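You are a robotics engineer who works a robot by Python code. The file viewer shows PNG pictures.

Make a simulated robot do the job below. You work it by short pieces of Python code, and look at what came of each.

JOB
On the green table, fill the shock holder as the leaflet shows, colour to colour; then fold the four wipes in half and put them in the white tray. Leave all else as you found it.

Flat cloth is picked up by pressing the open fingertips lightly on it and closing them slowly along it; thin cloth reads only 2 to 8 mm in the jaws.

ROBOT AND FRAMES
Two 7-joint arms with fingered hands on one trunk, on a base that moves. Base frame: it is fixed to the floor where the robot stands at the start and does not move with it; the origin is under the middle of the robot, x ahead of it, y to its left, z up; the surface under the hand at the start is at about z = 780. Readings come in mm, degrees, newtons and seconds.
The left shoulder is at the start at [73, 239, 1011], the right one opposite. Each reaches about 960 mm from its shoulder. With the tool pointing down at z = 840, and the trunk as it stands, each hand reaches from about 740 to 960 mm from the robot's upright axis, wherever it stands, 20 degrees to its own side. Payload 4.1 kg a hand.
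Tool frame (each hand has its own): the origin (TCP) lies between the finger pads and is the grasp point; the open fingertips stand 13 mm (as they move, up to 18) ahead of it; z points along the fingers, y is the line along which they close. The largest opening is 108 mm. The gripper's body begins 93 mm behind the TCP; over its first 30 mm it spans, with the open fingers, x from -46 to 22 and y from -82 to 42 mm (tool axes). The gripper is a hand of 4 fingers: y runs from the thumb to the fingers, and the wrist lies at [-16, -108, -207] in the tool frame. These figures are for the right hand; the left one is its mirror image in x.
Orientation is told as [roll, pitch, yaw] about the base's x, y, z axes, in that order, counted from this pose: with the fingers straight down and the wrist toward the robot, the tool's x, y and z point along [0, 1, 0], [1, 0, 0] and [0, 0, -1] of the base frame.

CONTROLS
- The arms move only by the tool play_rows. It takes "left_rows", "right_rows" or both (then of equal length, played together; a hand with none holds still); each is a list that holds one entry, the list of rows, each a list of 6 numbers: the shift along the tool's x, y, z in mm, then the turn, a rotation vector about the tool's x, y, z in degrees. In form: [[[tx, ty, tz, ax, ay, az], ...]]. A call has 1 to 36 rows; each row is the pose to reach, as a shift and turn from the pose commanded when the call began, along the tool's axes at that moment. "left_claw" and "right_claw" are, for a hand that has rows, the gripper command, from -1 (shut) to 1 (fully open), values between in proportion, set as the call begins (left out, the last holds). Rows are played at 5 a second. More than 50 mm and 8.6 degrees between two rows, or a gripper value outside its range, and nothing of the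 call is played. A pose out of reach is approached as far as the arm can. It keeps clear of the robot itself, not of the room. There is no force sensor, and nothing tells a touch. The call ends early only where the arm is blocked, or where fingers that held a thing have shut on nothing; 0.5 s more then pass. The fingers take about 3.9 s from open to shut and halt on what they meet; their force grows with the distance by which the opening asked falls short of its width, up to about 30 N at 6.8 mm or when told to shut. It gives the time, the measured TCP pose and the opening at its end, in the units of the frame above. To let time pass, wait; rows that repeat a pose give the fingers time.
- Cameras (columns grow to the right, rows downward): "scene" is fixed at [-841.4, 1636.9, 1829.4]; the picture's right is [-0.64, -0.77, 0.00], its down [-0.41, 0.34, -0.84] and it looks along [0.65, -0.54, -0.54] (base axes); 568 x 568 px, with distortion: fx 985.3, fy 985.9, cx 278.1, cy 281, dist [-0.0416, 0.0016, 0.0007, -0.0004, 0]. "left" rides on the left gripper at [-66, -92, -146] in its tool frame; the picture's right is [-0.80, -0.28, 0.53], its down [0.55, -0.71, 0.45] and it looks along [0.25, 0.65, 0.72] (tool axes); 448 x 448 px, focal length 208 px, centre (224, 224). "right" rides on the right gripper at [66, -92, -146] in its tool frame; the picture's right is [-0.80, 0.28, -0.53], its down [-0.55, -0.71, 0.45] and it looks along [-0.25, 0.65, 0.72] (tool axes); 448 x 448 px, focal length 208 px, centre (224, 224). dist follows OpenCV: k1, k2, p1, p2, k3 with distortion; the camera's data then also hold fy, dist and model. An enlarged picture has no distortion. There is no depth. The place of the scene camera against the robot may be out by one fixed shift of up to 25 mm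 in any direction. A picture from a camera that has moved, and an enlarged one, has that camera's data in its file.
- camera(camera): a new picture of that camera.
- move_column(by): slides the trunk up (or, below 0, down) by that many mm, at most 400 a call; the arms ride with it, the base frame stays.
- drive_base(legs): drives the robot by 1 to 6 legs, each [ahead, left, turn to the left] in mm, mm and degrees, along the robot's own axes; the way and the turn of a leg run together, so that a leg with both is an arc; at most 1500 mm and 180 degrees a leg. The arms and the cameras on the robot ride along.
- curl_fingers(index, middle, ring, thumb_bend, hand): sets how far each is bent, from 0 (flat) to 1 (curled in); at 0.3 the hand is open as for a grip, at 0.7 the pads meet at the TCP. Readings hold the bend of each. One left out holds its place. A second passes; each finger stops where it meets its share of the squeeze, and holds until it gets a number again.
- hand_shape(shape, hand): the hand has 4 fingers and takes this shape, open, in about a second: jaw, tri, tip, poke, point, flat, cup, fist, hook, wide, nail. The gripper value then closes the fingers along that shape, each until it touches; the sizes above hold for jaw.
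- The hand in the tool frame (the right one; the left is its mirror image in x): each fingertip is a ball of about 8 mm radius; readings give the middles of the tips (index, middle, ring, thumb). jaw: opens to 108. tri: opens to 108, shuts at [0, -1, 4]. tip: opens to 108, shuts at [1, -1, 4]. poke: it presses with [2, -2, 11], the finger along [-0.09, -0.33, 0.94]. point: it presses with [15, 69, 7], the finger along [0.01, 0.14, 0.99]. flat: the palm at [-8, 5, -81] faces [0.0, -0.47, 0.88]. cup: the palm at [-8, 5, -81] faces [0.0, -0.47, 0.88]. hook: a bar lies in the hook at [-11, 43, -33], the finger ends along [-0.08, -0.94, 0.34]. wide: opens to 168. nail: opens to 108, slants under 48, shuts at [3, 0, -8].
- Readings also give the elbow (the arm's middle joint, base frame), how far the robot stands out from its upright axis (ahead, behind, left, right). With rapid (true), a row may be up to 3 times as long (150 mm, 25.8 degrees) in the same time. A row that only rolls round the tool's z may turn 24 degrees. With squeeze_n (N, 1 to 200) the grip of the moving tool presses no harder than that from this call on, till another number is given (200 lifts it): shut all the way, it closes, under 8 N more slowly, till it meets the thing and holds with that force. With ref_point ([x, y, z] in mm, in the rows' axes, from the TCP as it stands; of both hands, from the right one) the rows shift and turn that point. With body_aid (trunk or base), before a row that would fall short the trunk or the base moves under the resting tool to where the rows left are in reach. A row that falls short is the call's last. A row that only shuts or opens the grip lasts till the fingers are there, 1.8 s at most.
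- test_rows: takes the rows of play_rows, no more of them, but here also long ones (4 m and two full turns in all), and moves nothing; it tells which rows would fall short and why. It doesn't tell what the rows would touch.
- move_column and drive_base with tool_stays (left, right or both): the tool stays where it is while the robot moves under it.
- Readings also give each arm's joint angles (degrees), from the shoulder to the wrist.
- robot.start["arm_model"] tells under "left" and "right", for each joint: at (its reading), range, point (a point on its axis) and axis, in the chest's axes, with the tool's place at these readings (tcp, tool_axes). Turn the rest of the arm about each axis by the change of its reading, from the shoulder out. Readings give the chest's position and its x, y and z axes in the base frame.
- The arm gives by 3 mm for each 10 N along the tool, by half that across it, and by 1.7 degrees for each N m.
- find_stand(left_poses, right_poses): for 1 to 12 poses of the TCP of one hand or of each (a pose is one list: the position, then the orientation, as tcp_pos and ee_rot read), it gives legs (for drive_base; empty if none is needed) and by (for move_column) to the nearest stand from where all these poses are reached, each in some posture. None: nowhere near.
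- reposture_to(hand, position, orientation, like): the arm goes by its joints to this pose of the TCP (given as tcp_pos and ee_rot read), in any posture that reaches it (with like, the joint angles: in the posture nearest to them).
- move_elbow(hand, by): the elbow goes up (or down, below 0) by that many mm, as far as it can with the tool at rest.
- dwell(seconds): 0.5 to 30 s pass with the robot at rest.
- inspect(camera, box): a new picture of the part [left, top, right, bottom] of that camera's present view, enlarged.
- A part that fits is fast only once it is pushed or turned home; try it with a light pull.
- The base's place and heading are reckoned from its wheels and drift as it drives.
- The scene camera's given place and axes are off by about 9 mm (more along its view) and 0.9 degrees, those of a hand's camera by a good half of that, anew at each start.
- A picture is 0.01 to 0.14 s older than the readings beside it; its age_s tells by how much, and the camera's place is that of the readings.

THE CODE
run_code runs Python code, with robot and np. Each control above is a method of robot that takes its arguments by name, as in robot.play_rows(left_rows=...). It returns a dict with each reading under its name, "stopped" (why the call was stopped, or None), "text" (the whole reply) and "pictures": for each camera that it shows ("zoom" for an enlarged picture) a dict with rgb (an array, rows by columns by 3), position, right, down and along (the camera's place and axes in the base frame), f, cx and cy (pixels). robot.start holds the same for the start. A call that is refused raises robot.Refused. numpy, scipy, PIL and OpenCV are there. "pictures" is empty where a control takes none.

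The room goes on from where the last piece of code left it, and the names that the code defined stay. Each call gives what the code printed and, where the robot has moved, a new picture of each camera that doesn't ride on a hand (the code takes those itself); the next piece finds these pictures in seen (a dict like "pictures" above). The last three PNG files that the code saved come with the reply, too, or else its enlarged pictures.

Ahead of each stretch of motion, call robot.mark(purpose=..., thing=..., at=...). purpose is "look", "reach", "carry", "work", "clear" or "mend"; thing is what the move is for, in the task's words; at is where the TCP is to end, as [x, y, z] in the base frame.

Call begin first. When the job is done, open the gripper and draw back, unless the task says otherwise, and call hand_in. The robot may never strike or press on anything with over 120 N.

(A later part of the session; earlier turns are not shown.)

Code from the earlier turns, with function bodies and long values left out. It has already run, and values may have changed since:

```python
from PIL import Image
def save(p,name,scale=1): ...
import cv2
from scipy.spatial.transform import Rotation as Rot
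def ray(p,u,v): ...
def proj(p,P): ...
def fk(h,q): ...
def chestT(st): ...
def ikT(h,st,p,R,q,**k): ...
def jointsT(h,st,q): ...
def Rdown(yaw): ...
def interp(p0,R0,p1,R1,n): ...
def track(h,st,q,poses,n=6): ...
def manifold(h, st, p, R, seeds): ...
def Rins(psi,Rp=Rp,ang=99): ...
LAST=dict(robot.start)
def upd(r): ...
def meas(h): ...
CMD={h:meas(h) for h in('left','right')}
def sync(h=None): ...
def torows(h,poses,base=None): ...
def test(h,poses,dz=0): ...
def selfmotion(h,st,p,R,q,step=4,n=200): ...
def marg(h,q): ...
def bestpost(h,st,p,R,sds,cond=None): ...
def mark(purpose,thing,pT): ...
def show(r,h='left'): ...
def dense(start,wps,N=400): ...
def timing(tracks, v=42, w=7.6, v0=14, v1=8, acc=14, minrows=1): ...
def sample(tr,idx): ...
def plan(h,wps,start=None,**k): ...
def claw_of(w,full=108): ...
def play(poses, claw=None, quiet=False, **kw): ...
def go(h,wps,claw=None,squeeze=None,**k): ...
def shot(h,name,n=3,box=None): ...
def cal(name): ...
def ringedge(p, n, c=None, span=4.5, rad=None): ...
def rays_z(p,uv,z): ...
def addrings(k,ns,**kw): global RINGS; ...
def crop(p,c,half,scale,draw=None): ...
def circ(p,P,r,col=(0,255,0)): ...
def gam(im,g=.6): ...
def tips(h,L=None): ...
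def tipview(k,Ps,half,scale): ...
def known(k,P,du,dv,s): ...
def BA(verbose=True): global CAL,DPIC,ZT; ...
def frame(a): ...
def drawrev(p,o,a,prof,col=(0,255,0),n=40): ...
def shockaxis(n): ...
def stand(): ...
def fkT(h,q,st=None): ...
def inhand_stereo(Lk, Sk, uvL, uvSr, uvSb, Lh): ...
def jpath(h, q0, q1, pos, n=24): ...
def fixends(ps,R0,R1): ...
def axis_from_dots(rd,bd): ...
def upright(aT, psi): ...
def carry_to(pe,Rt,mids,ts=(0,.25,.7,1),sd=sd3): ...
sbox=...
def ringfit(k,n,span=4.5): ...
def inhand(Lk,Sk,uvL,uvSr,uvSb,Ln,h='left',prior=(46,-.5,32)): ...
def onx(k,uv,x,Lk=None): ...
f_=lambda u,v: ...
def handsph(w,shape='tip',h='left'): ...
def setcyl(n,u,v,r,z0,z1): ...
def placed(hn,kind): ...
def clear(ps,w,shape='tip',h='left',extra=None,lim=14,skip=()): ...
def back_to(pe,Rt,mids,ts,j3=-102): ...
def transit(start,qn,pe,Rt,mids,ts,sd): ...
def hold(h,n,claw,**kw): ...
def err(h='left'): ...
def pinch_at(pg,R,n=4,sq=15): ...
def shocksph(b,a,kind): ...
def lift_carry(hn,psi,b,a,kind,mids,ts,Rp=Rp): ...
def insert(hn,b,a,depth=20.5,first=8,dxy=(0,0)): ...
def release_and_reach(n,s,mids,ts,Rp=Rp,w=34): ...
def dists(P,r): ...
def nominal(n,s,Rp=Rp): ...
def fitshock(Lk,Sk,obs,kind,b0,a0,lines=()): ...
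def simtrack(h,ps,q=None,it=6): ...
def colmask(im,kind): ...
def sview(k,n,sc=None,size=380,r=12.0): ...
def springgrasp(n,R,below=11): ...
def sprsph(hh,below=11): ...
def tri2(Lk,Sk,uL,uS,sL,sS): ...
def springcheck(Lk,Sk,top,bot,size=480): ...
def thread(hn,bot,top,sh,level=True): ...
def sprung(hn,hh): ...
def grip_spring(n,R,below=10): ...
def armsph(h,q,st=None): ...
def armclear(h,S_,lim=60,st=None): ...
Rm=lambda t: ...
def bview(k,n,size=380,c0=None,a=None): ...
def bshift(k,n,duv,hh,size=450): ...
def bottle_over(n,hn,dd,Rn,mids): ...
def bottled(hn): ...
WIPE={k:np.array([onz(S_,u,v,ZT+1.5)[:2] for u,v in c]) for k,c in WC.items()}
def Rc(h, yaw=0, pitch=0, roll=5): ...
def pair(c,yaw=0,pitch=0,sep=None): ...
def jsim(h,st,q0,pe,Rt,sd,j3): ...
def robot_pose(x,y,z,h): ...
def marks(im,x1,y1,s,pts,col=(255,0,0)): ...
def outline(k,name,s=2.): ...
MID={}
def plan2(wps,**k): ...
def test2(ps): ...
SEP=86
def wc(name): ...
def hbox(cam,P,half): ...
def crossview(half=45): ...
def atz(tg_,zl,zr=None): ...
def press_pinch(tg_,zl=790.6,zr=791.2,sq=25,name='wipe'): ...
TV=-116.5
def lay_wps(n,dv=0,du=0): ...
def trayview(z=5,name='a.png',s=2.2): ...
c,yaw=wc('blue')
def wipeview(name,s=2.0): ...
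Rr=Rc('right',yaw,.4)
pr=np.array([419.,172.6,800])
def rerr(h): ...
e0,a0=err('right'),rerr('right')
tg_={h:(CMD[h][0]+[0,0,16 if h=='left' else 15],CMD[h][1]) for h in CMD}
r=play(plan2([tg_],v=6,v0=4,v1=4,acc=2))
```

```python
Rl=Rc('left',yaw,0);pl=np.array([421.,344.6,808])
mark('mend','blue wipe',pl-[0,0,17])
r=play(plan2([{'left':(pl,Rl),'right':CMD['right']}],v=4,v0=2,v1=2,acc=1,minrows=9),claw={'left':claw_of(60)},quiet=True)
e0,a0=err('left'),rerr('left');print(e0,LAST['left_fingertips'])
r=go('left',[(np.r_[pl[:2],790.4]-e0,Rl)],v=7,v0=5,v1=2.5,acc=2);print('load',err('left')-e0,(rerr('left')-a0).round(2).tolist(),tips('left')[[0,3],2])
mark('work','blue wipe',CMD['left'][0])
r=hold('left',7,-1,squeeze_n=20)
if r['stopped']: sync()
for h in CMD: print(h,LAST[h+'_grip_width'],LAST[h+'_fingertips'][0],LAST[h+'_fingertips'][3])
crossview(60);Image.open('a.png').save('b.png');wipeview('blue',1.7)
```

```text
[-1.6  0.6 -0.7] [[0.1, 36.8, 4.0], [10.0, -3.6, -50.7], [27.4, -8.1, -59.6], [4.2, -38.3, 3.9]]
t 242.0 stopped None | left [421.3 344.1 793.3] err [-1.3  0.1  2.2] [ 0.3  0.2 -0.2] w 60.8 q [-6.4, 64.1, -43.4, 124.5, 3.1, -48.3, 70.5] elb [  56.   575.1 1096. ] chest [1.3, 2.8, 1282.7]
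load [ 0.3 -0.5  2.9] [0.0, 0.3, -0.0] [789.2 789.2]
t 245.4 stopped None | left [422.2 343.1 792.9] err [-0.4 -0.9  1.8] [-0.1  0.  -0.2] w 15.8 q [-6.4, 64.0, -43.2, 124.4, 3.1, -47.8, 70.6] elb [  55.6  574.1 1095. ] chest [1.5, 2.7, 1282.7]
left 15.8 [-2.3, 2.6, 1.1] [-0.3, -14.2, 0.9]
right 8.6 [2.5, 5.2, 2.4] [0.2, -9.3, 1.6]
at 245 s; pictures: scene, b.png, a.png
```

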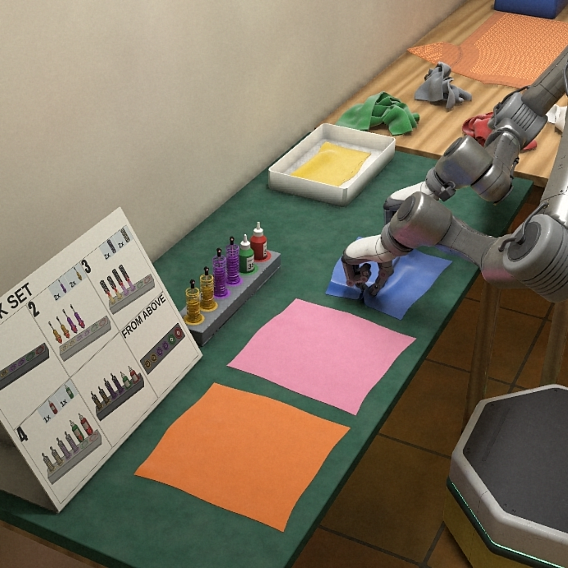

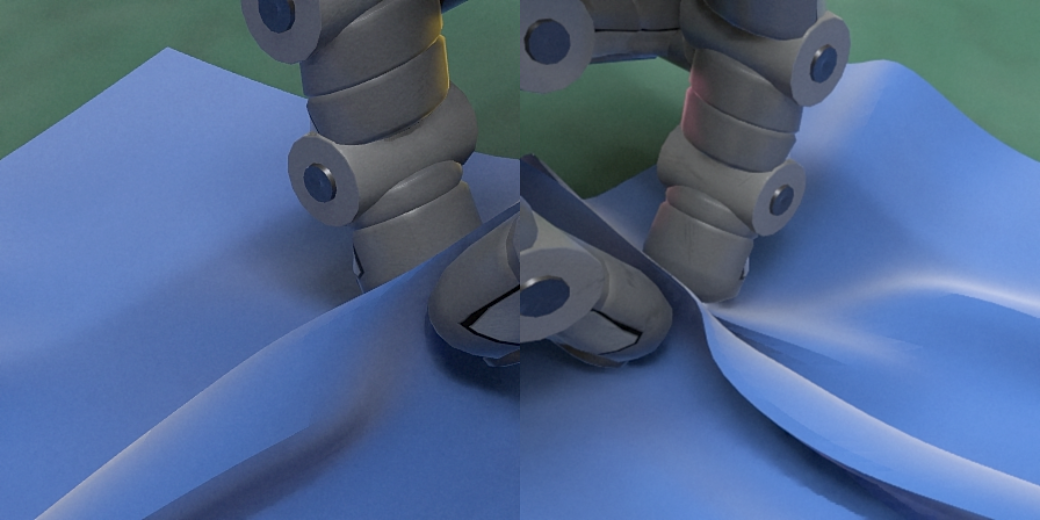

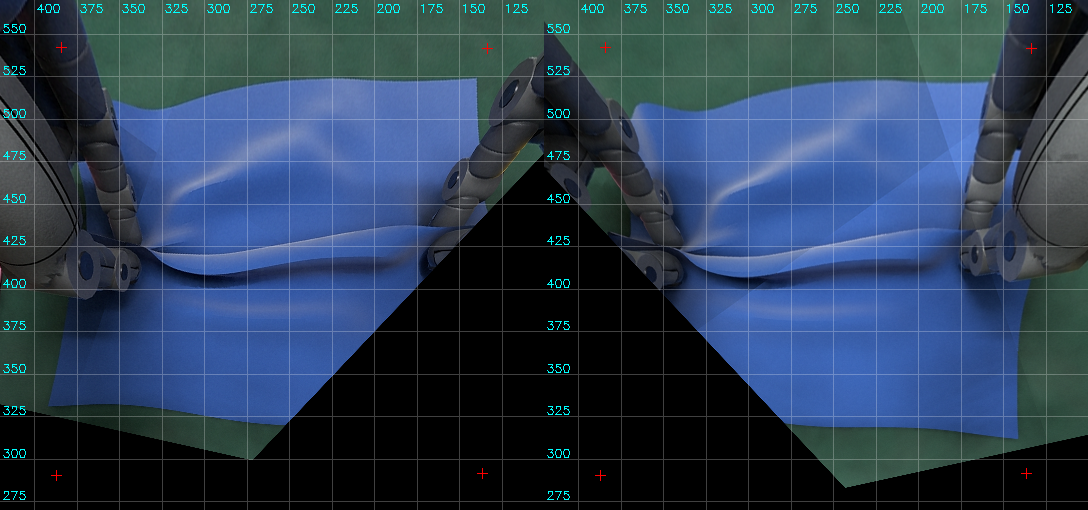

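```python
import inspect as _i
for h in ['left','right']:
    print(h, meas(h)[0], CMD[h][0], tips(h))
print(WIPE, MID, SEP, TV)
```

```text
left [422.2 343.1 792.9] [422.6 344.  791.1] [[424.8 340.7 792. ]
 [418.9 358.1 854.5]
 [418.2 376.  860.8]
 [408.  342.7 792. ]]
right [419.1 172.9 805.5] [418.8 173.4 806.5] [[424.3 175.6 803.3]
 [416.3 158.7 867.7]
 [415.9 139.1 873.7]
 [409.8 173.2 804. ]]
{'orange': array([[545.5, 716.9],
       [540.4, 965.9],
       [288.6, 965.1],
       [293.8, 715.9]]), 'pink': array([[536. , 418.9],
       [549.4, 665.5],
       [296.5, 683.4],
       [285. , 434.2]]), 'blue': array([[541.7, 134.1],
       [541.9, 384.2],
       [290.3, 387.2],
       [291.3, 136.9]]), 'yellow': array([[ 533.4, -164.2],
       [ 549.7,   84. ],
       [ 298.1,  104.8],
       [ 282.5, -142.5]])} {'yellow': (array([415.9, -29.5]), np.float64(-3.6958826640151843)), 'blue': (array([416.3, 260.6]), np.float64(0.09634897641963182)), 'pink': (array([416.7, 550.5]), np.float64(-2.8727884907703074)), 'orange': (array([417.1, 840.9]), np.float64(1.1923719858268123))} 86 -116.5
at 245 s; pictures: none, as the robot has not moved
```

```python
c=np.array([420.5,258.7]);yaw=-0.9
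wp=[pair([*c,830],yaw,0,SEP+0.5),pair([c[0]+6,c[1],885],yaw,5,SEP+1.5),pair([c[0]+40,c[1]-12,925],0,10,SEP+1.5)]
ps=plan2(wp,v=20,v0=5,v1=8,acc=5)
print(len(ps['left']));print(test2(ps))
mark('work','blue wipe',wp[-1]['left'][0])
r=play(ps)
for h in CMD: print(h,tips(h)[[0,3]],np.linalg.norm(tips(h)[0]-tips(h)[3]))
p=shot('scene','S',3,sbox([450,250,860],90))
save(p,'a.png',1)
```

```text
10
every row is in reach
left fingertips at the last pose, as now bent (base frame): [[292.0, 489.0, 923.0], [291.0, 506.0, 986.0], [283.0, 523.0, 992.0], [276.0, 484.0, 926.0]]
right fingertips at the last pose, as now bent (base frame): [[363.0, 332.0, 922.0], [372.0, 318.0, 986.0], [380.0, 301.0, 992.0], [351.0, 325.0, 925.0]]
t 247.9 stopped None | left [459.2 334.  924.1] err [-1.3 -0.2 -0.9] [-0.1  0.1  0. ] w 0.0 q [14.6, 77.7, -42.8, 137.7, 37.3, -64.3, 69.4] elb [ 145.6  606.  1193. ] chest [2.7, 4.1, 1282.3]
t 247.9 stopped None | right [460.9 158.5 924.1] err [ 0.4 -0.7 -0.9] [-0.1 -0.3 -0.2] w 6.2 q [47.5, 4.1, -70.3, 109.5, 19.4, -108.1, 93.6] elb [ 364.6 -194.8 1026. ] chest [2.7, 4.1, 1282.3]
left [[459.4 331.3 921.9]
 [443.  334.1 922.6]] 16.68232597691343
right [[465.5 160.9 920.8]
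 [452.9 159.2 923.6]] 13.03610371238274
at 249 s; pictures: scene, a.png
```

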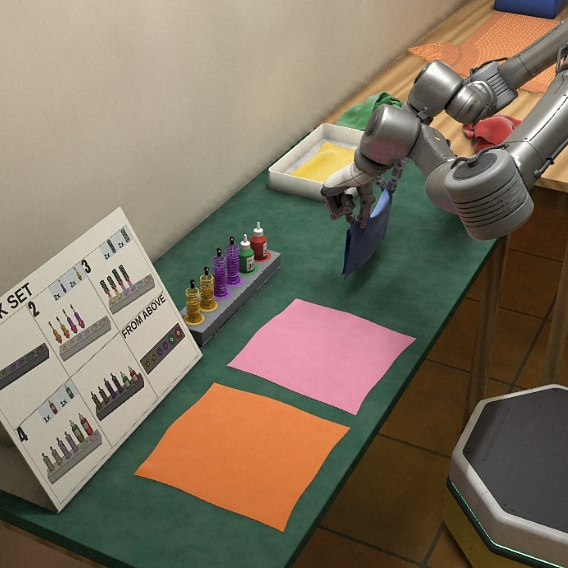

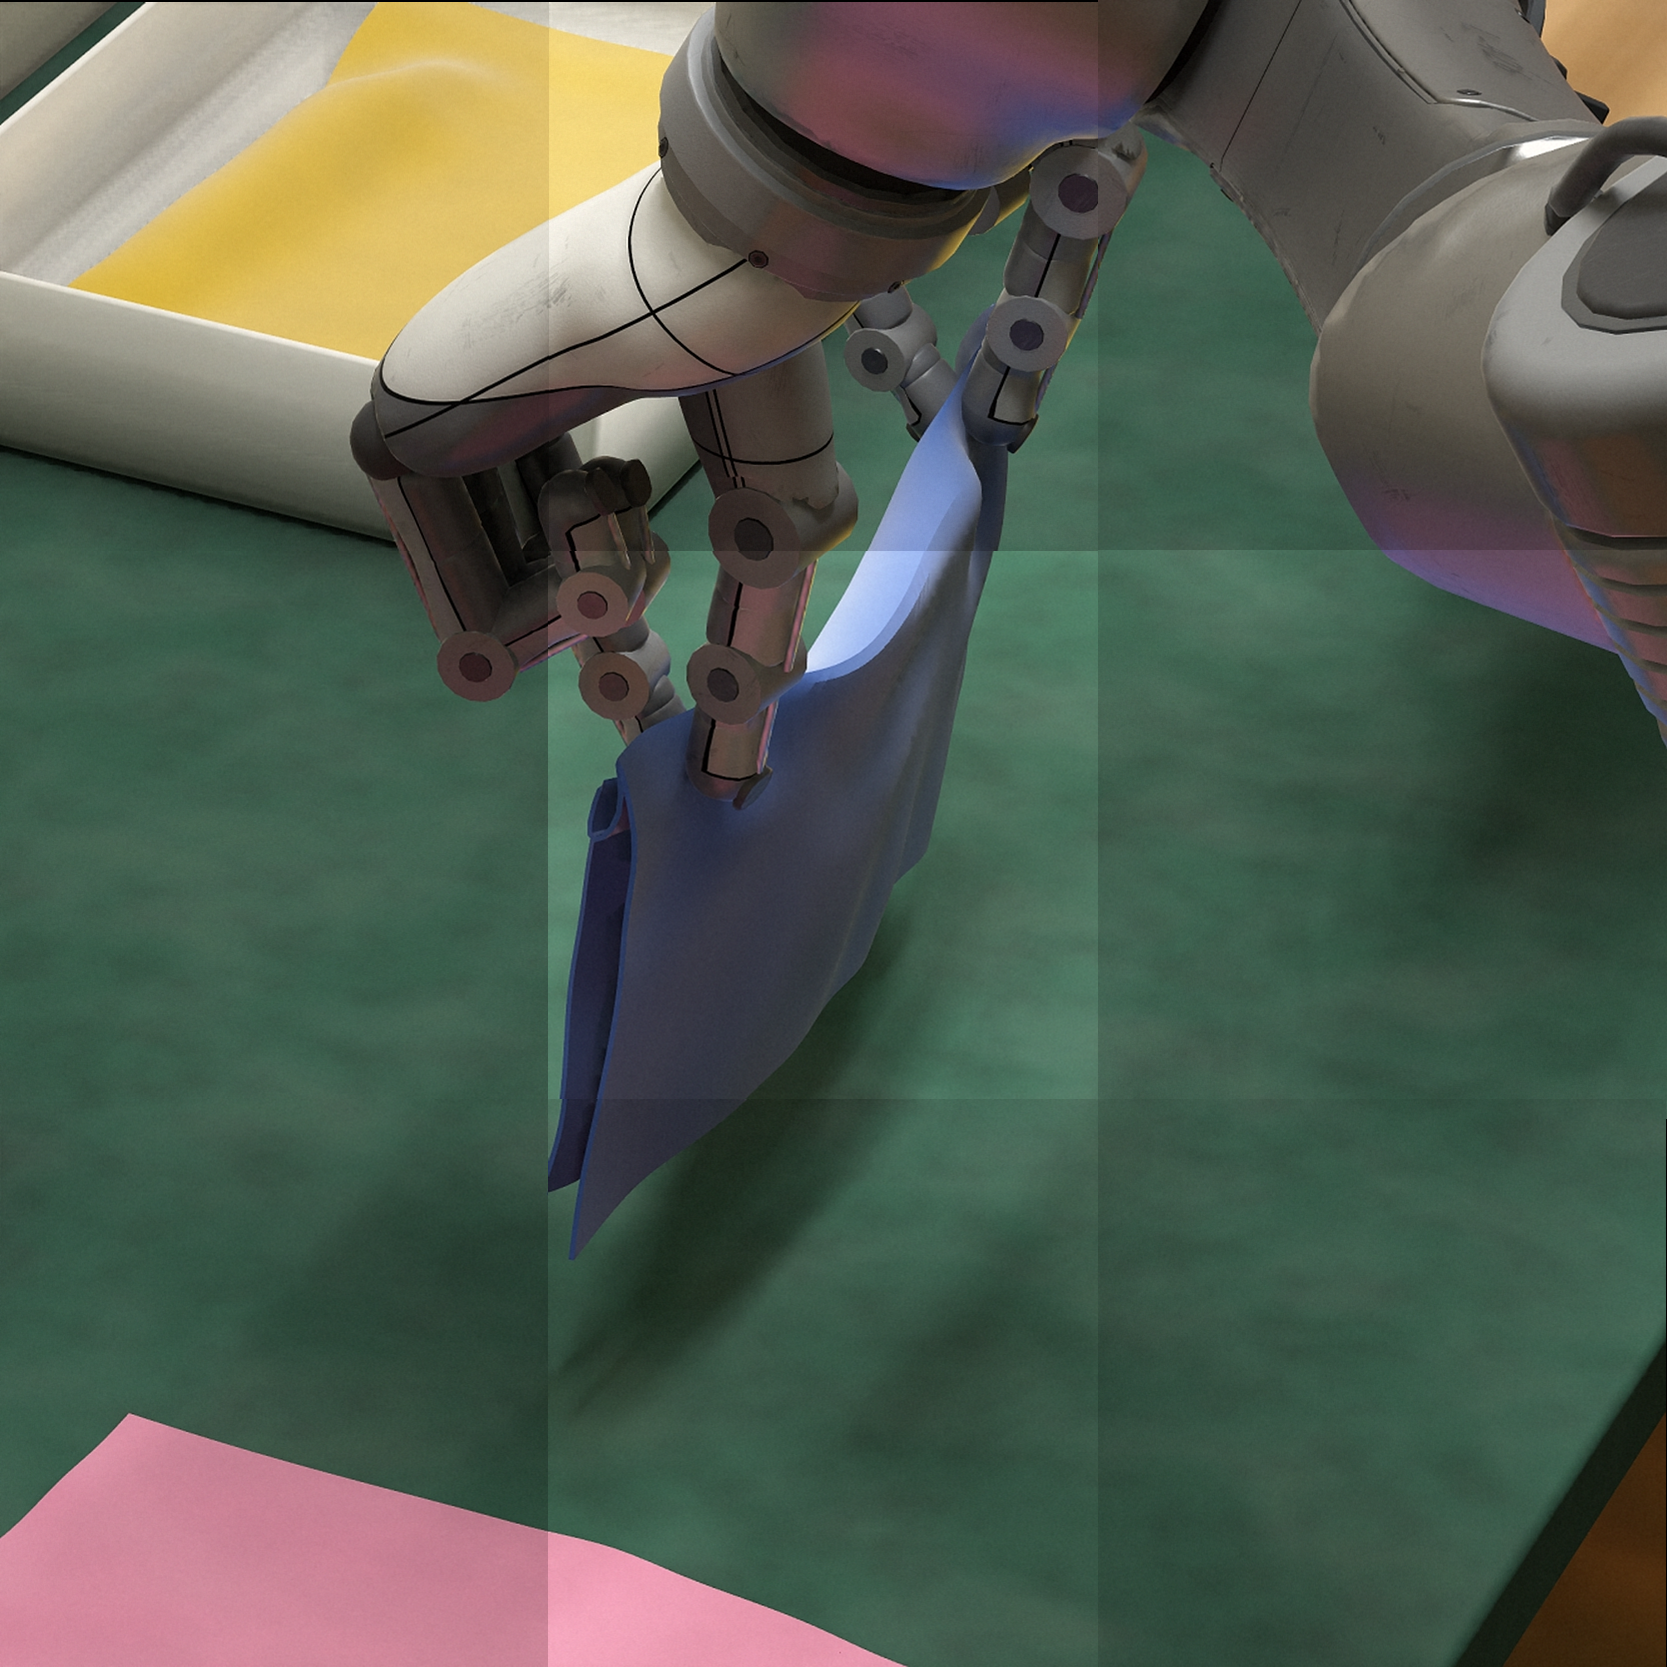

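```python
a=shot('left','tmpL',1,hbox('left',np.array([460,240,870.]),95));b=shot('right','tmpR',1,hbox('right',np.array([460,255,870.]),95))
Image.fromarray(np.hstack([cv2.resize(gam(x['rgb'],.7),(700,700)) for x in(a,b)])).save('a.png')
```

```text
at 249 s; pictures: a.png
```

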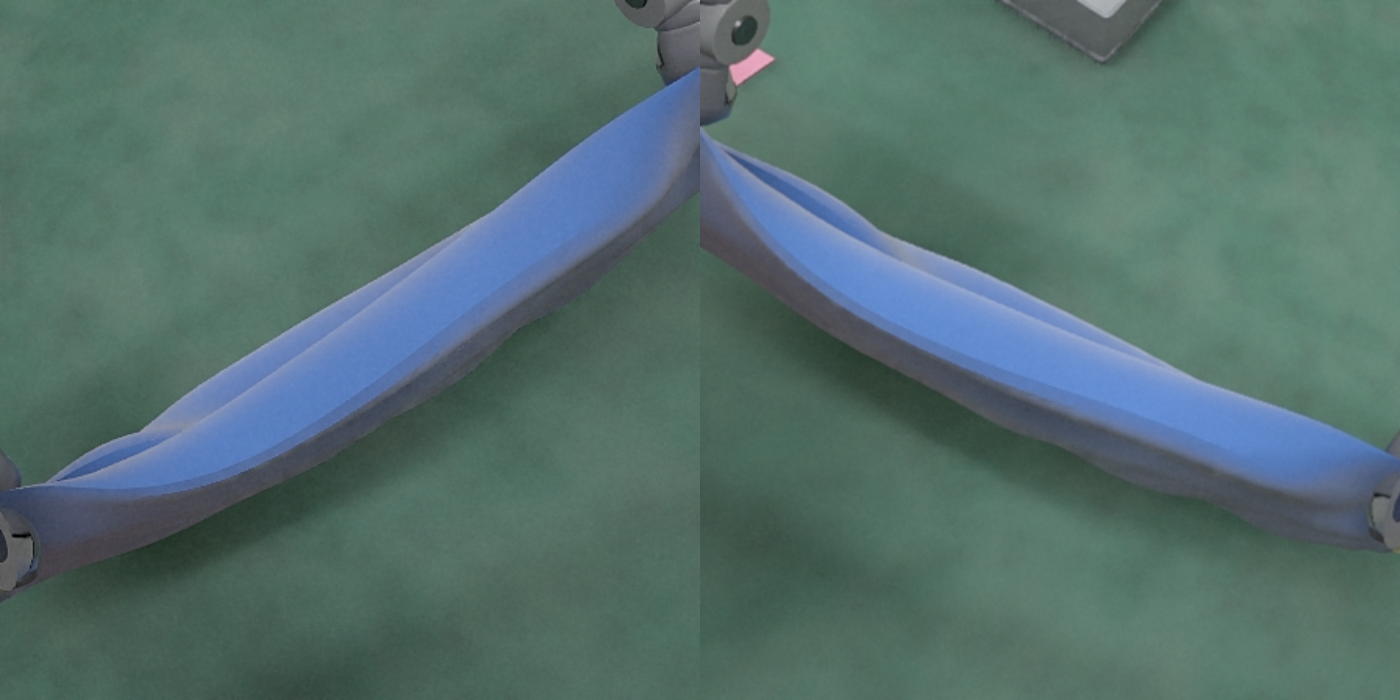

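```python
p=cal('S')
def onv(p,u,v,vv):
    o,d=ray(p,u,v);return o+d*(vv-o[1])/d[1]
for n,(x,y) in dict(nearL=(572,1258),farL=(549,1190),top=(622,762),pleat_top=(603,780),pleat_bot=(598,840),ltip=(730,770)).items():
    print(n,onv(p,x,y,373), onv(p,x,y,365))
print(proj(p,tips('left')[3]),proj(p,tips('right')[3]))
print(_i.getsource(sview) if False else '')
im=p['rgb'][700:1320,480:1000]
Image.fromarray(cv2.resize(gam(im,.6),None,fx=1.6,fy=1.6,interpolation=cv2.INTER_CUBIC)).save('a.png')
```

```text
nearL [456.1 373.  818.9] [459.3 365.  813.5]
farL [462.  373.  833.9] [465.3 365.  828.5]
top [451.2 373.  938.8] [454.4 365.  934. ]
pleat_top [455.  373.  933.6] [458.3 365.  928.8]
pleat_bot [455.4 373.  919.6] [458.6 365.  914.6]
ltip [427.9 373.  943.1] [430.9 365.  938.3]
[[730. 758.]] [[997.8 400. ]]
at 249 s; pictures: a.png
```

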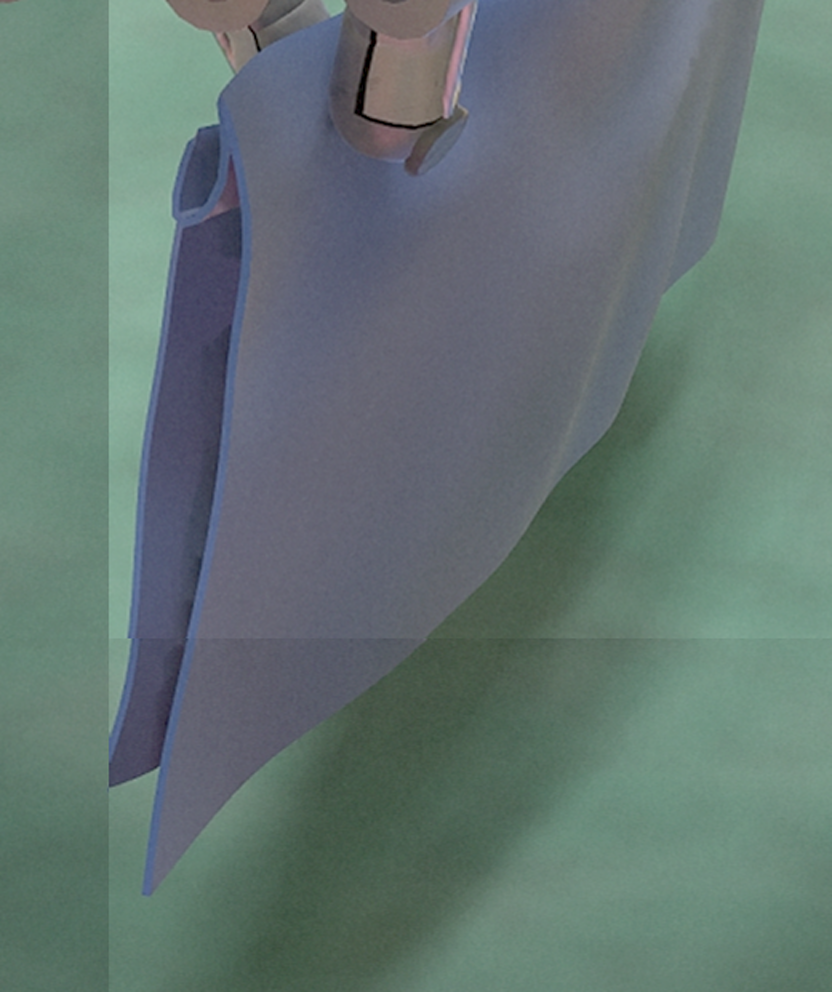

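```python
wp=[pair([492,100,925],0,11,SEP+1.5),pair([520,TV+45,923],0,12,SEP+1.5)]+lay_wps(1,du=3)
ps=plan2(wp,v=24,v0=8,v1=4,acc=4)
print(len(ps['left']));print(test2({h:ps[h][:36] for h in ps}))
for h in ps: print(np.array([p for p,R in ps[h]]).round(0)[::3])
```

```text
29
every row is in reach
left fingertips at the last pose, as now bent (base frame): [[688.0, 264.0, 801.0], [694.0, 285.0, 864.0], [687.0, 302.0, 871.0], [674.0, 260.0, 803.0]]
right fingertips at the last pose, as now bent (base frame): [[762.0, 109.0, 801.0], [777.0, 97.0, 866.0], [785.0, 80.0, 872.0], [750.0, 103.0, 806.0]]
[[463. 325. 925.]
 [474. 275. 925.]
 [488. 207. 925.]
 [499. 138. 925.]
 [507.  69. 924.]
 [528.   4. 922.]
 [586. -25. 903.]
 [648. -29. 872.]
 [704. -29. 835.]
 [734. -29. 809.]]
[[ 463.  150.  925.]
 [ 474.  100.  925.]
 [ 488.   32.  925.]
 [ 499.  -37.  925.]
 [ 507. -106.  924.]
 [ 528. -171.  922.]
 [ 586. -200.  903.]
 [ 648. -204.  872.]
 [ 704. -204.  835.]
 [ 734. -204.  809.]]
at 249 s; pictures: scene
```

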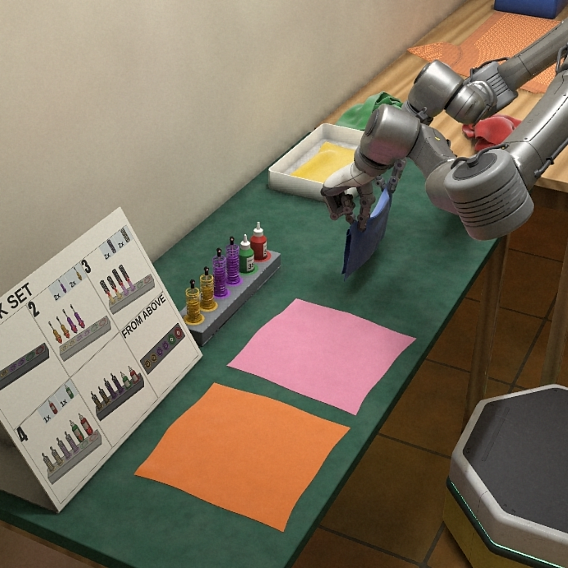

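```python
mark('carry','blue wipe',wp[-1]['left'][0])
r=play(ps)
for h in CMD: print(h,tips(h)[[0,3]],np.linalg.norm(tips(h)[0]-tips(h)[3]))
trayview(z=9)
```

```text
t 256.4 stopped None | left [737.3 -30.2 803.4] err [-0.7 -1.2 -2.1] [-0.1 -0.   0. ] w 0.0 q [58.5, 8.2, -63.6, 53.6, 40.2, -63.2, 60.4] elb [ 413.   209.2 1092. ] chest [6.2, 1.3, 1282.5]
t 256.4 stopped None | right [ 738.6 -204.5  805.3] err [ 0.6 -0.5 -0.2] [ 0.1 -0.  -0. ] w 3.6 q [49.1, 35.1, -59.2, 72.4, 47.7, -60.4, 49.6] elb [ 381.3 -390.5 1096. ] chest [6.2, 1.3, 1282.5]
left [[737.4 -32.9 801.2]
 [721.1 -30.1 803.3]] 16.682325976913422
right [[ 742.8 -202.   801.6]
 [ 730.5 -203.8  805.6]] 13.036103712382765
at 256 s; pictures: scene, a.png
```

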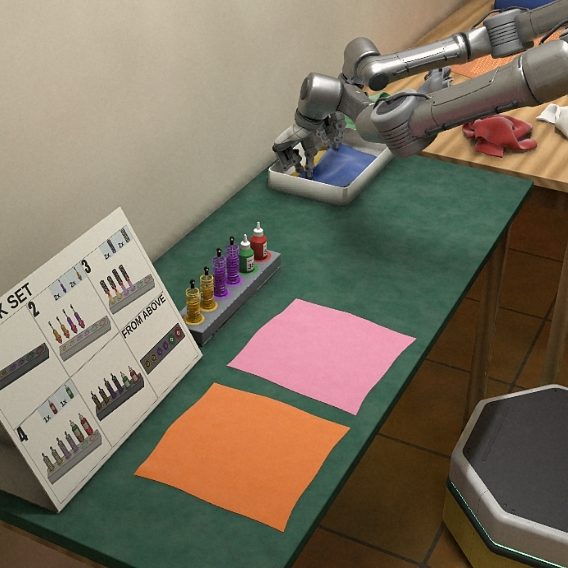

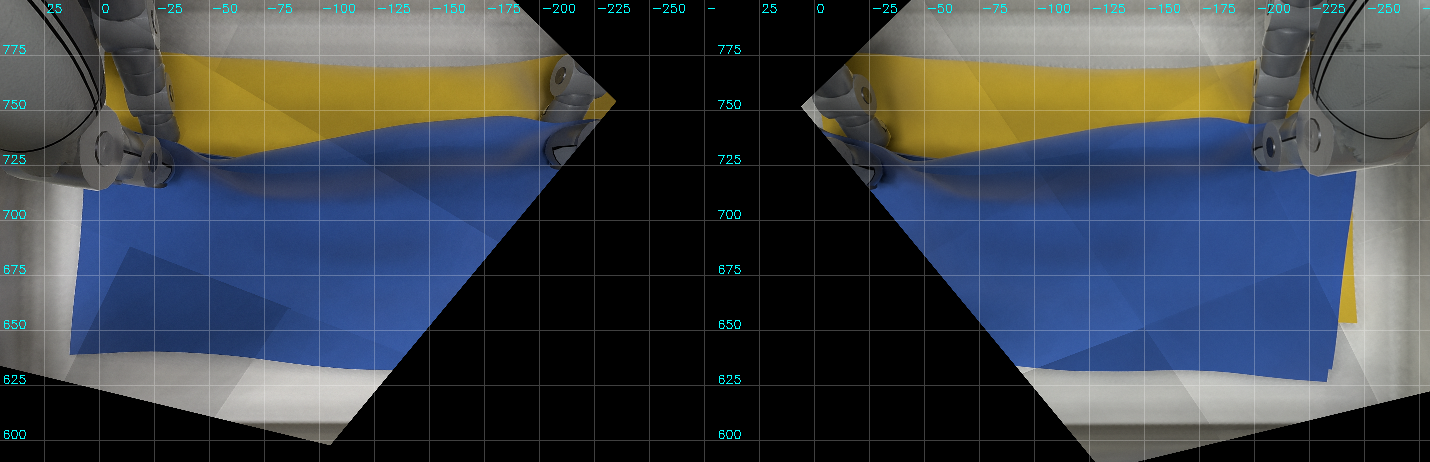

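```python
mark('clear','blue wipe',np.array([715,TV+87,850]))
r=play({h:[CMD[h]]*2 for h in CMD},claw=claw_of(18),quiet=True)
s=SEP+1.5
r=play(plan2([pair([746,TV,824],0,15,s),pair([720,TV,852],0,8,s)],v=12,v0=4,v1=6,acc=4))
trayview(z=9)
save(shot('scene','S',2,sbox([700,TV,800],60)),'b.png',1)
```

```text
t 260.3 stopped None | left [718.7 -29.  850.2] err [-1.3 -0.  -1.8] [-0.   0.1  0.2] w 16.8 q [55.6, 15.4, -64.4, 73.3, 31.0, -69.7, 70.6] elb [ 409.3  260.9 1085. ] chest [6.1, 1.2, 1282.5]
t 260.3 stopped None | right [ 720.5 -205.2  851.8] err [ 0.5 -1.2 -0.2] [ 0.3 -0.1 -0.1] w 17.2 q [45.1, 41.3, -56.6, 88.2, 38.8, -62.8, 58.0] elb [ 356.3 -433.1 1097. ] chest [6.1, 1.2, 1282.5]
at 260 s; pictures: scene, a.png, b.png
```

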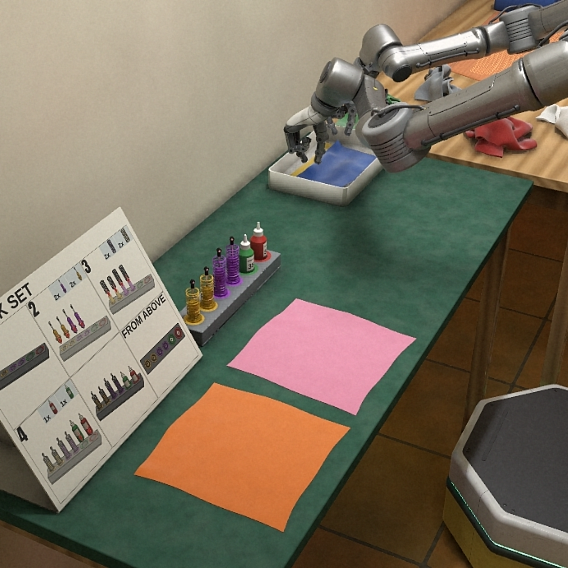

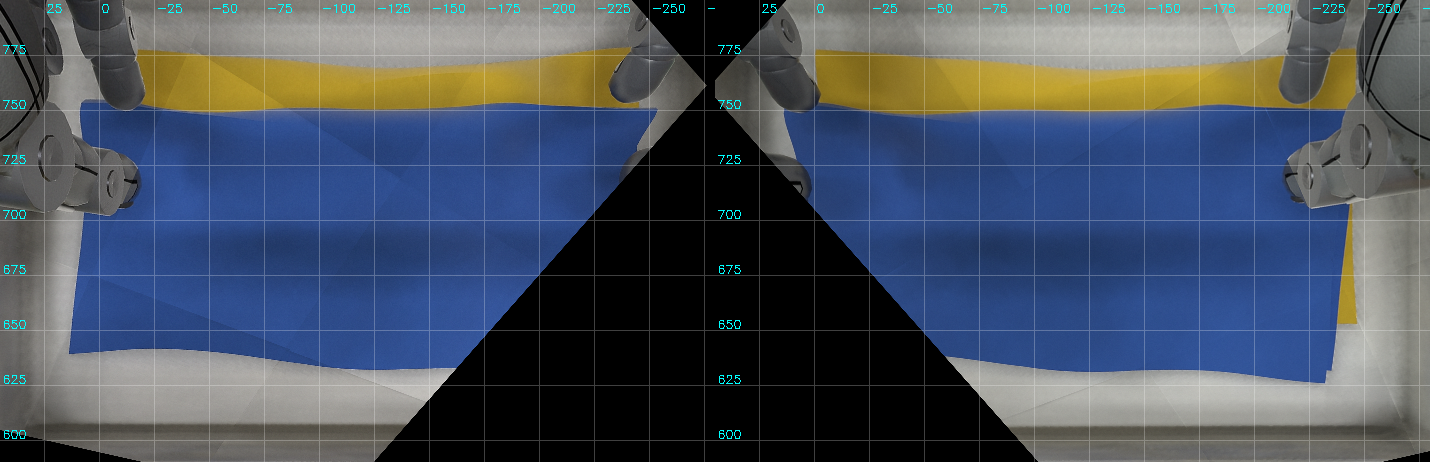

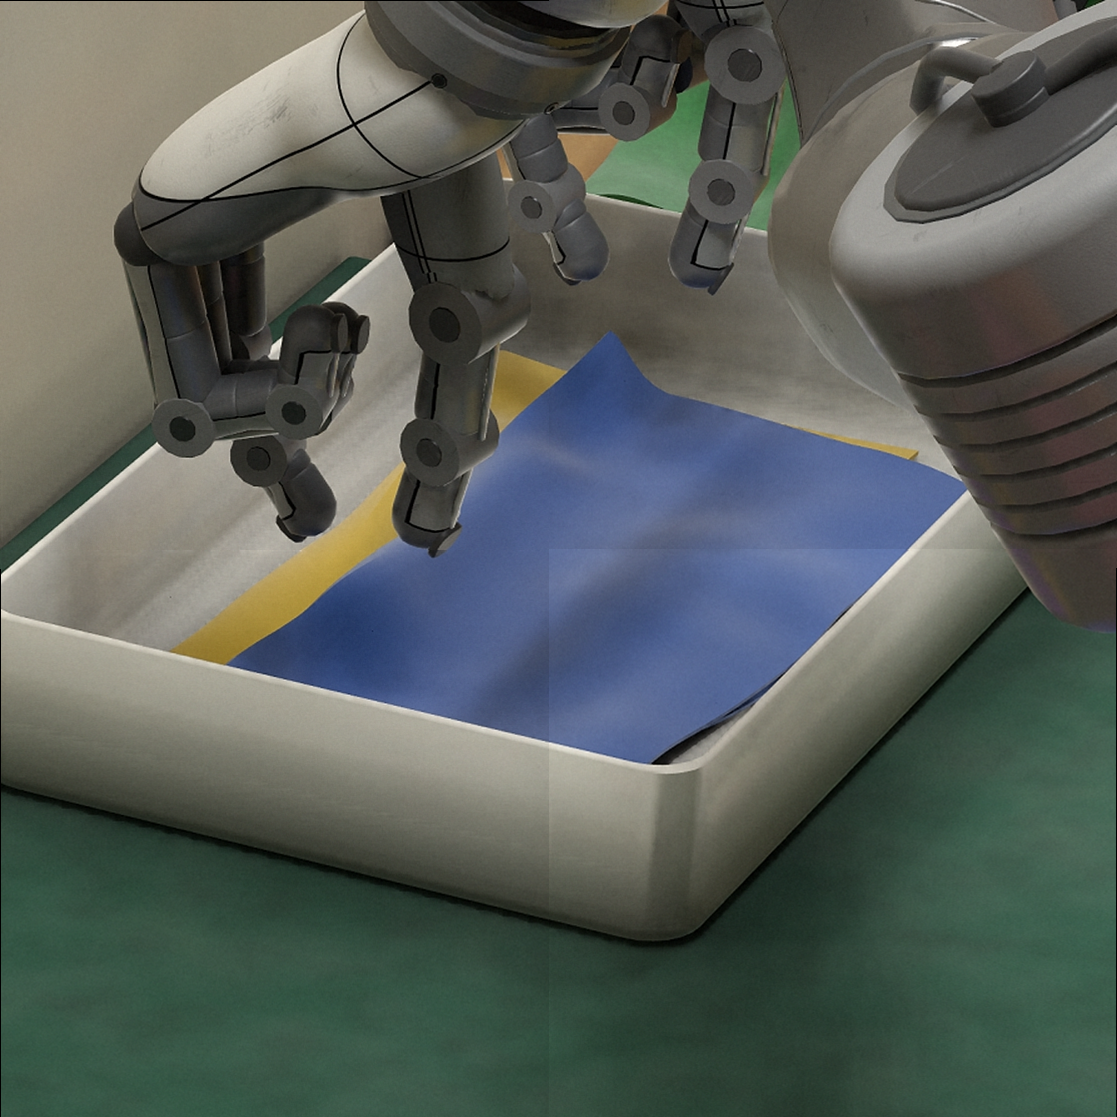

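```python
a=shot('left','tmpL',2,hbox('left',np.array([735,10,792.]),30));b=shot('left','tmpL2',2,hbox('left',np.array([650,10,790.]),36));c_=shot('right','tmpR',2,hbox('right',np.array([640,-40,790.]),40))
Image.fromarray(np.hstack([cv2.resize(gam(x['rgb'],.7),(600,600)) for x in(a,b,c_)])).save('a.png')
print(a['position'],c_['position'])
```

```text
[ 649.5  -81.3 1012.2] [ 650.2 -154.  1014.7]
at 260 s; pictures: a.png
```

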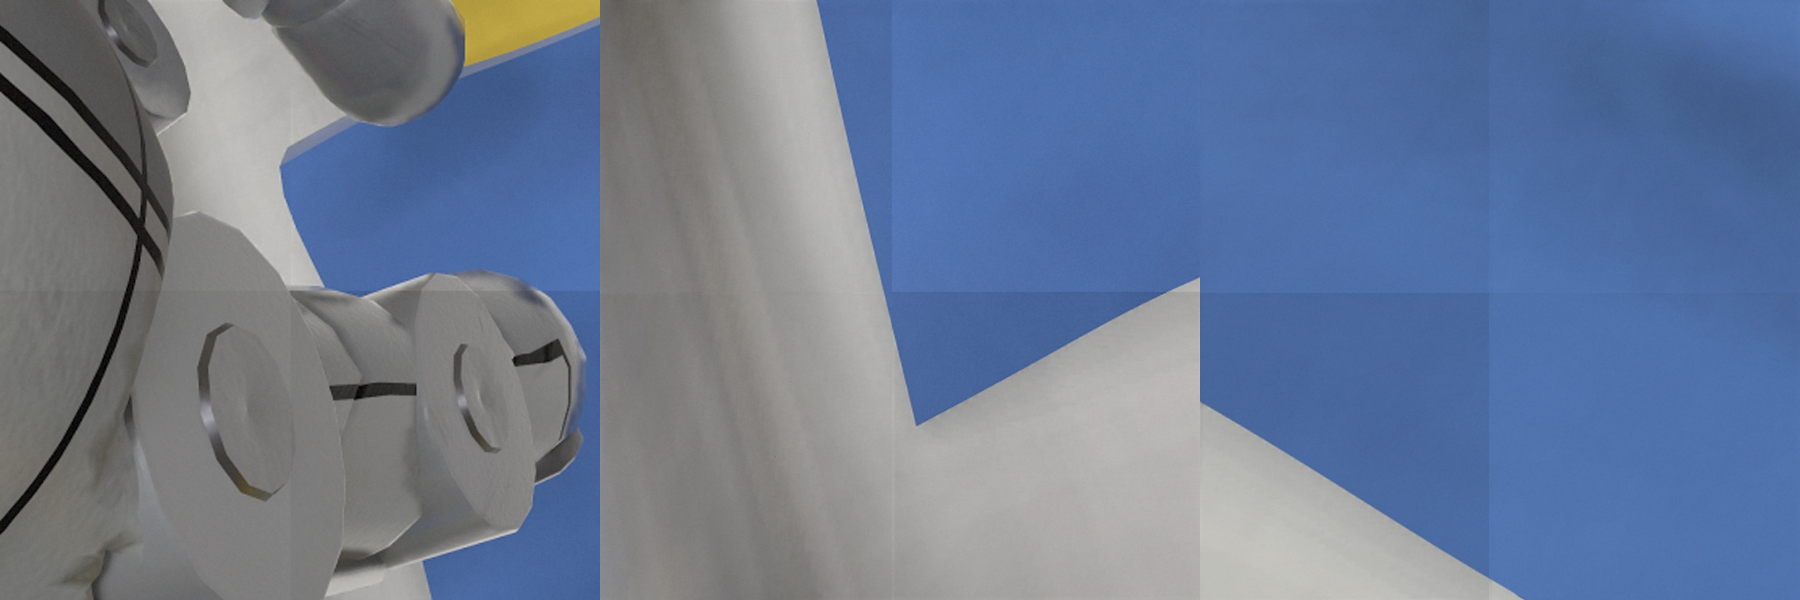

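```python
c,yaw=wc('pink');DV=300
wp=[pair([685,TV+6,880],0,7),pair([560,TV+80,886],0,5),pair([450,140,865],yaw*.7,2),pair([c[0],c[1]-DV,835],yaw,0.4)]
ps=plan2(wp,v=32,v0=8,v1=6,acc=6)
print(len(ps['left']),test2(ps)[:200])
mark('reach','pink wipe',pair([*c,791],yaw,0.4)['left'][0])
r=play(ps,claw=claw_of(60))
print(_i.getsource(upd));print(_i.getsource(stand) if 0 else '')
print({k:v for k,v in LAST.items() if 'base' in k or 'stands' in k})
trayview(z=9,name='b.png')
```

```text
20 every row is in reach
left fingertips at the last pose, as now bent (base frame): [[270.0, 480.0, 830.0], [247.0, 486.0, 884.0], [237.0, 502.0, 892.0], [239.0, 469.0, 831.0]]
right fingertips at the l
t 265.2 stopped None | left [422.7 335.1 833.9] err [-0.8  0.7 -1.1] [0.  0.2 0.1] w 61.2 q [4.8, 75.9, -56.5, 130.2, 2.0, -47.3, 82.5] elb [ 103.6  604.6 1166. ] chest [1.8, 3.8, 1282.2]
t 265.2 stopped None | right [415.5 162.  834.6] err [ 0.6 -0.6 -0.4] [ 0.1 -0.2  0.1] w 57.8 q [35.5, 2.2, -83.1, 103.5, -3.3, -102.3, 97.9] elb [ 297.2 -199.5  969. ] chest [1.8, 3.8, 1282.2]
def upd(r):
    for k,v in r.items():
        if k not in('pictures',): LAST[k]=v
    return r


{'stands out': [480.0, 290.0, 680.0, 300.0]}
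at 265 s; pictures: scene, b.png
```

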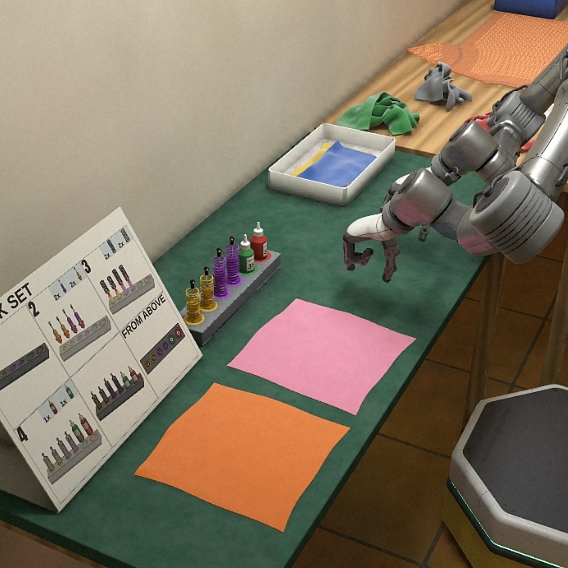

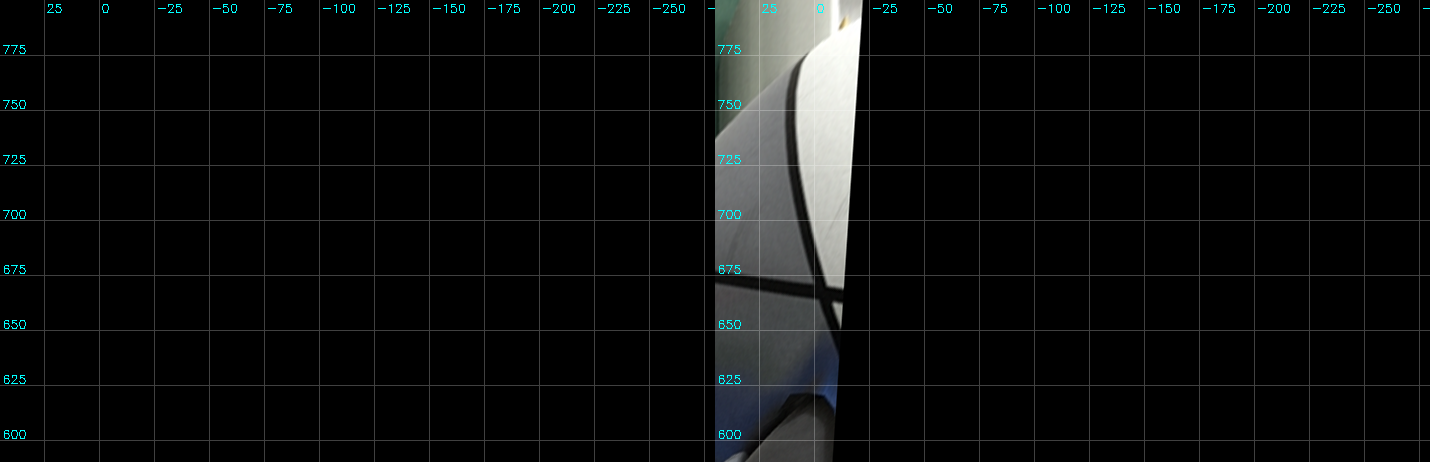

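```python
print(list(LAST.keys()))
r=upd(robot.drive_base(legs=[[0,DV,0]]));print(r['text'][:900]);sync()
for h in CMD: show(r,h)
wipeview('pink')
```

```text
['stopped', 'text', 'time', 'left_tcp_pos', 'left_ee_rot', 'left_grip_width', 'left_shape', 'left_bend', 'left_fingertips', 'left_joint angles', 'left_elbow', 'right_tcp_pos', 'right_ee_rot', 'right_grip_width', 'right_shape', 'right_bend', 'right_fingertips', 'right_joint angles', 'right_elbow', 'trunk travel left (down, up)', 'robot x, y, heading', 'stands out', 'chest position', 'chest axes', 'pictures', 'arm_model', "left joints allow a turn about the tool's z of", "right joints allow a turn about the tool's z of", 'stopped in row 1 (right hand)']
time: 267.3
left_tcp_pos: [134.2, 756.9, 833.6]
left_ee_rot: [-5.1, 0.6, 20.7]
left_grip_width: 61.2
left_shape: tip
left_bend: [0.47, 0.93, 0.95, 0.48]
left_fingertips: [[0.0, 36.8, 3.9], [9.9, -4.7, -51.2], [27.1, -7.5, -60.2], [4.5, -38.2, 2.7]]
left_joint angles: [5.0, 75.7, -56.6, 130.5, 2.1, -47.7, 82.5]
left_elbow: [-264.0, 876.0, 1165.0]
right_tcp_pos: [196.4, 595.5, 834.3]
right_ee_rot: [4.9, 0.1, 20.6]
right_grip_width: 57.8
right_shape: tip
right_bend: [0.47, 0.93, 0.95, 0.5]
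right_fingertips: [[-0.3, 38.2, 5.8], [-9.4, -4.6, -50.8], [-27.1, -8.2, -59.9], [-4.1, -38.6, 2.7]]
right_joint angles: [35.4, 2.4, -83.1, 103.8, -3.3, -102.3, 97.9]
right_elbow: [232.0, 214.0, 969.0]
trunk travel left (down, up): [-789.0, 151.0]
robot x, y, heading: [-115.7, 278.9, 23.6]
stands out: [480.0, 290.0, 680.0, 300.0]
chest position: [-120.0, 288.2, 1282.2]
chest axes: [[0.9148, 0.4039, -0.002
t 267.3 stopped None | left [423.8 641.4 833.6] err [0. 0. 0.] [0. 0. 0.] w 61.2 q [5.0, 75.7, -56.6, 130.5, 2.1, -47.7, 82.5] elb [ 105.6  908.8 1165. ] chest [-120.0, 288.2, 1282.2]
t 267.3 stopped None | right [416.7 468.5 834.3] err [0. 0. 0.] [0. 0. 0.] w 57.8 q [35.4, 2.4, -83.1, 103.8, -3.3, -102.3, 97.9] elb [297.9 104.3 969. ] chest [-120.0, 288.2, 1282.2]
at 267 s; pictures: scene, a.png
```

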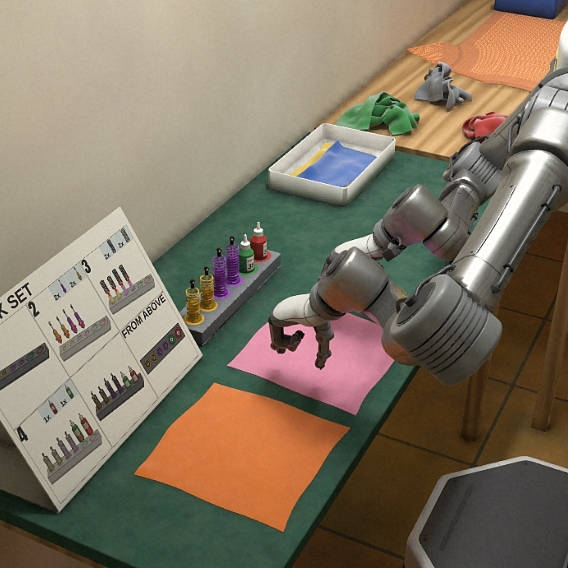

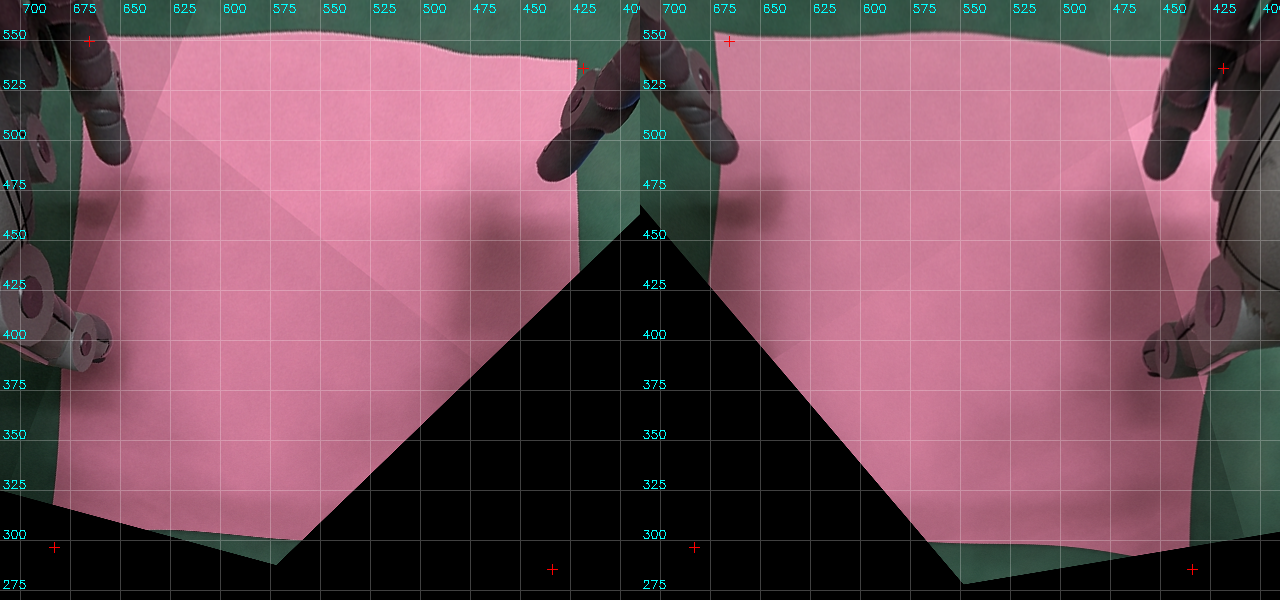

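```python
c=np.array([424.3,549.5]);yaw=-3.7
tg=pair([*c,803],yaw,0.5)
r=play(plan2([tg],v=12,v0=5,v1=4,acc=4))
for h in CMD: print(h,tips(h)[[0,3]].round(1))
```

```text
t 268.4 stopped None | left [430.3 634.3 803.8] err [ 0.4 -1.   0.8] [ 0.2 -0.2 -0.1] w 61.2 q [4.9, 71.5, -57.4, 125.4, 0.1, -45.6, 80.7] elb [ 106.6  898.6 1138. ] chest [-118.2, 284.4, 1282.2]
t 268.4 stopped None | right [418.4 462.3 803.1] err [-0.4 -1.4  0.1] [-0.1 -0.2 -0.1] w 57.8 q [33.6, 2.8, -84.3, 99.7, -4.8, -98.4, 99.3] elb [288.3  99.7 962. ] chest [-118.2, 284.4, 1282.2]
left [[467.  631.5 799.7]
 [392.4 641.1 800.9]]
right [[456.5 459.9 797.1]
 [379.6 461.  800.3]]
at 268 s; pictures: scene
```

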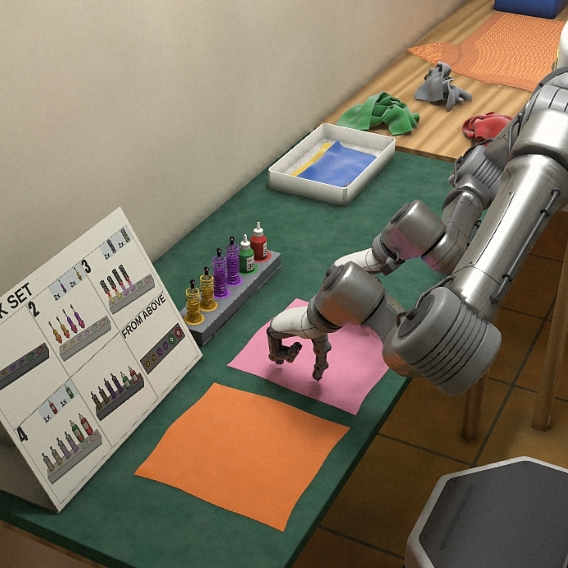

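```python
tg={'left':pair([*c,803],yaw,0.6)['left'],'right':pair([*c,803],yaw,0.4)['right']}
press_pinch(tg,zl=790.4,zr=791.0,sq=20,name='pink wipe')
for h in CMD: print(h,np.linalg.norm(tips(h)[0]-tips(h)[3]))
crossview(70)
```

```text
t 269.4 stopped None | left [430.1 634.6 793.3] err [ 0.7 -1.8  3.7] [ 0.2 -0.7 -0.1] w 60.6 q [4.0, 70.1, -57.2, 123.4, -1.4, -44.4, 80.6] elb [ 103.2  895.7 1129. ] chest [-119.0, 282.8, 1282.4]
t 269.4 stopped None | right [419.4 463.5 793.9] err [ 0.3 -1.6  3. ] [-0.  -0.3 -0.1] w 60.7 q [33.2, 2.6, -84.7, 97.9, -5.3, -96.7, 99.6] elb [286.5 100.5 960. ] chest [-119.0, 282.8, 1282.4]
left [789.5 790.9]
right [788.8 790.9]
left [429.8 634.1 792.2] w 13.3 [-3.4, 5.8, 2.0] [-1.2, -10.0, 0.9] [790.5 791.5]
right [419.3 463.5 792.3] w 14.4 [5.3, 7.6, 1.9] [2.7, -6.3, -0.3] [790.8 792.9]
left 15.990309565483676
right 14.311184437355271
at 273 s; pictures: scene, a.png
```

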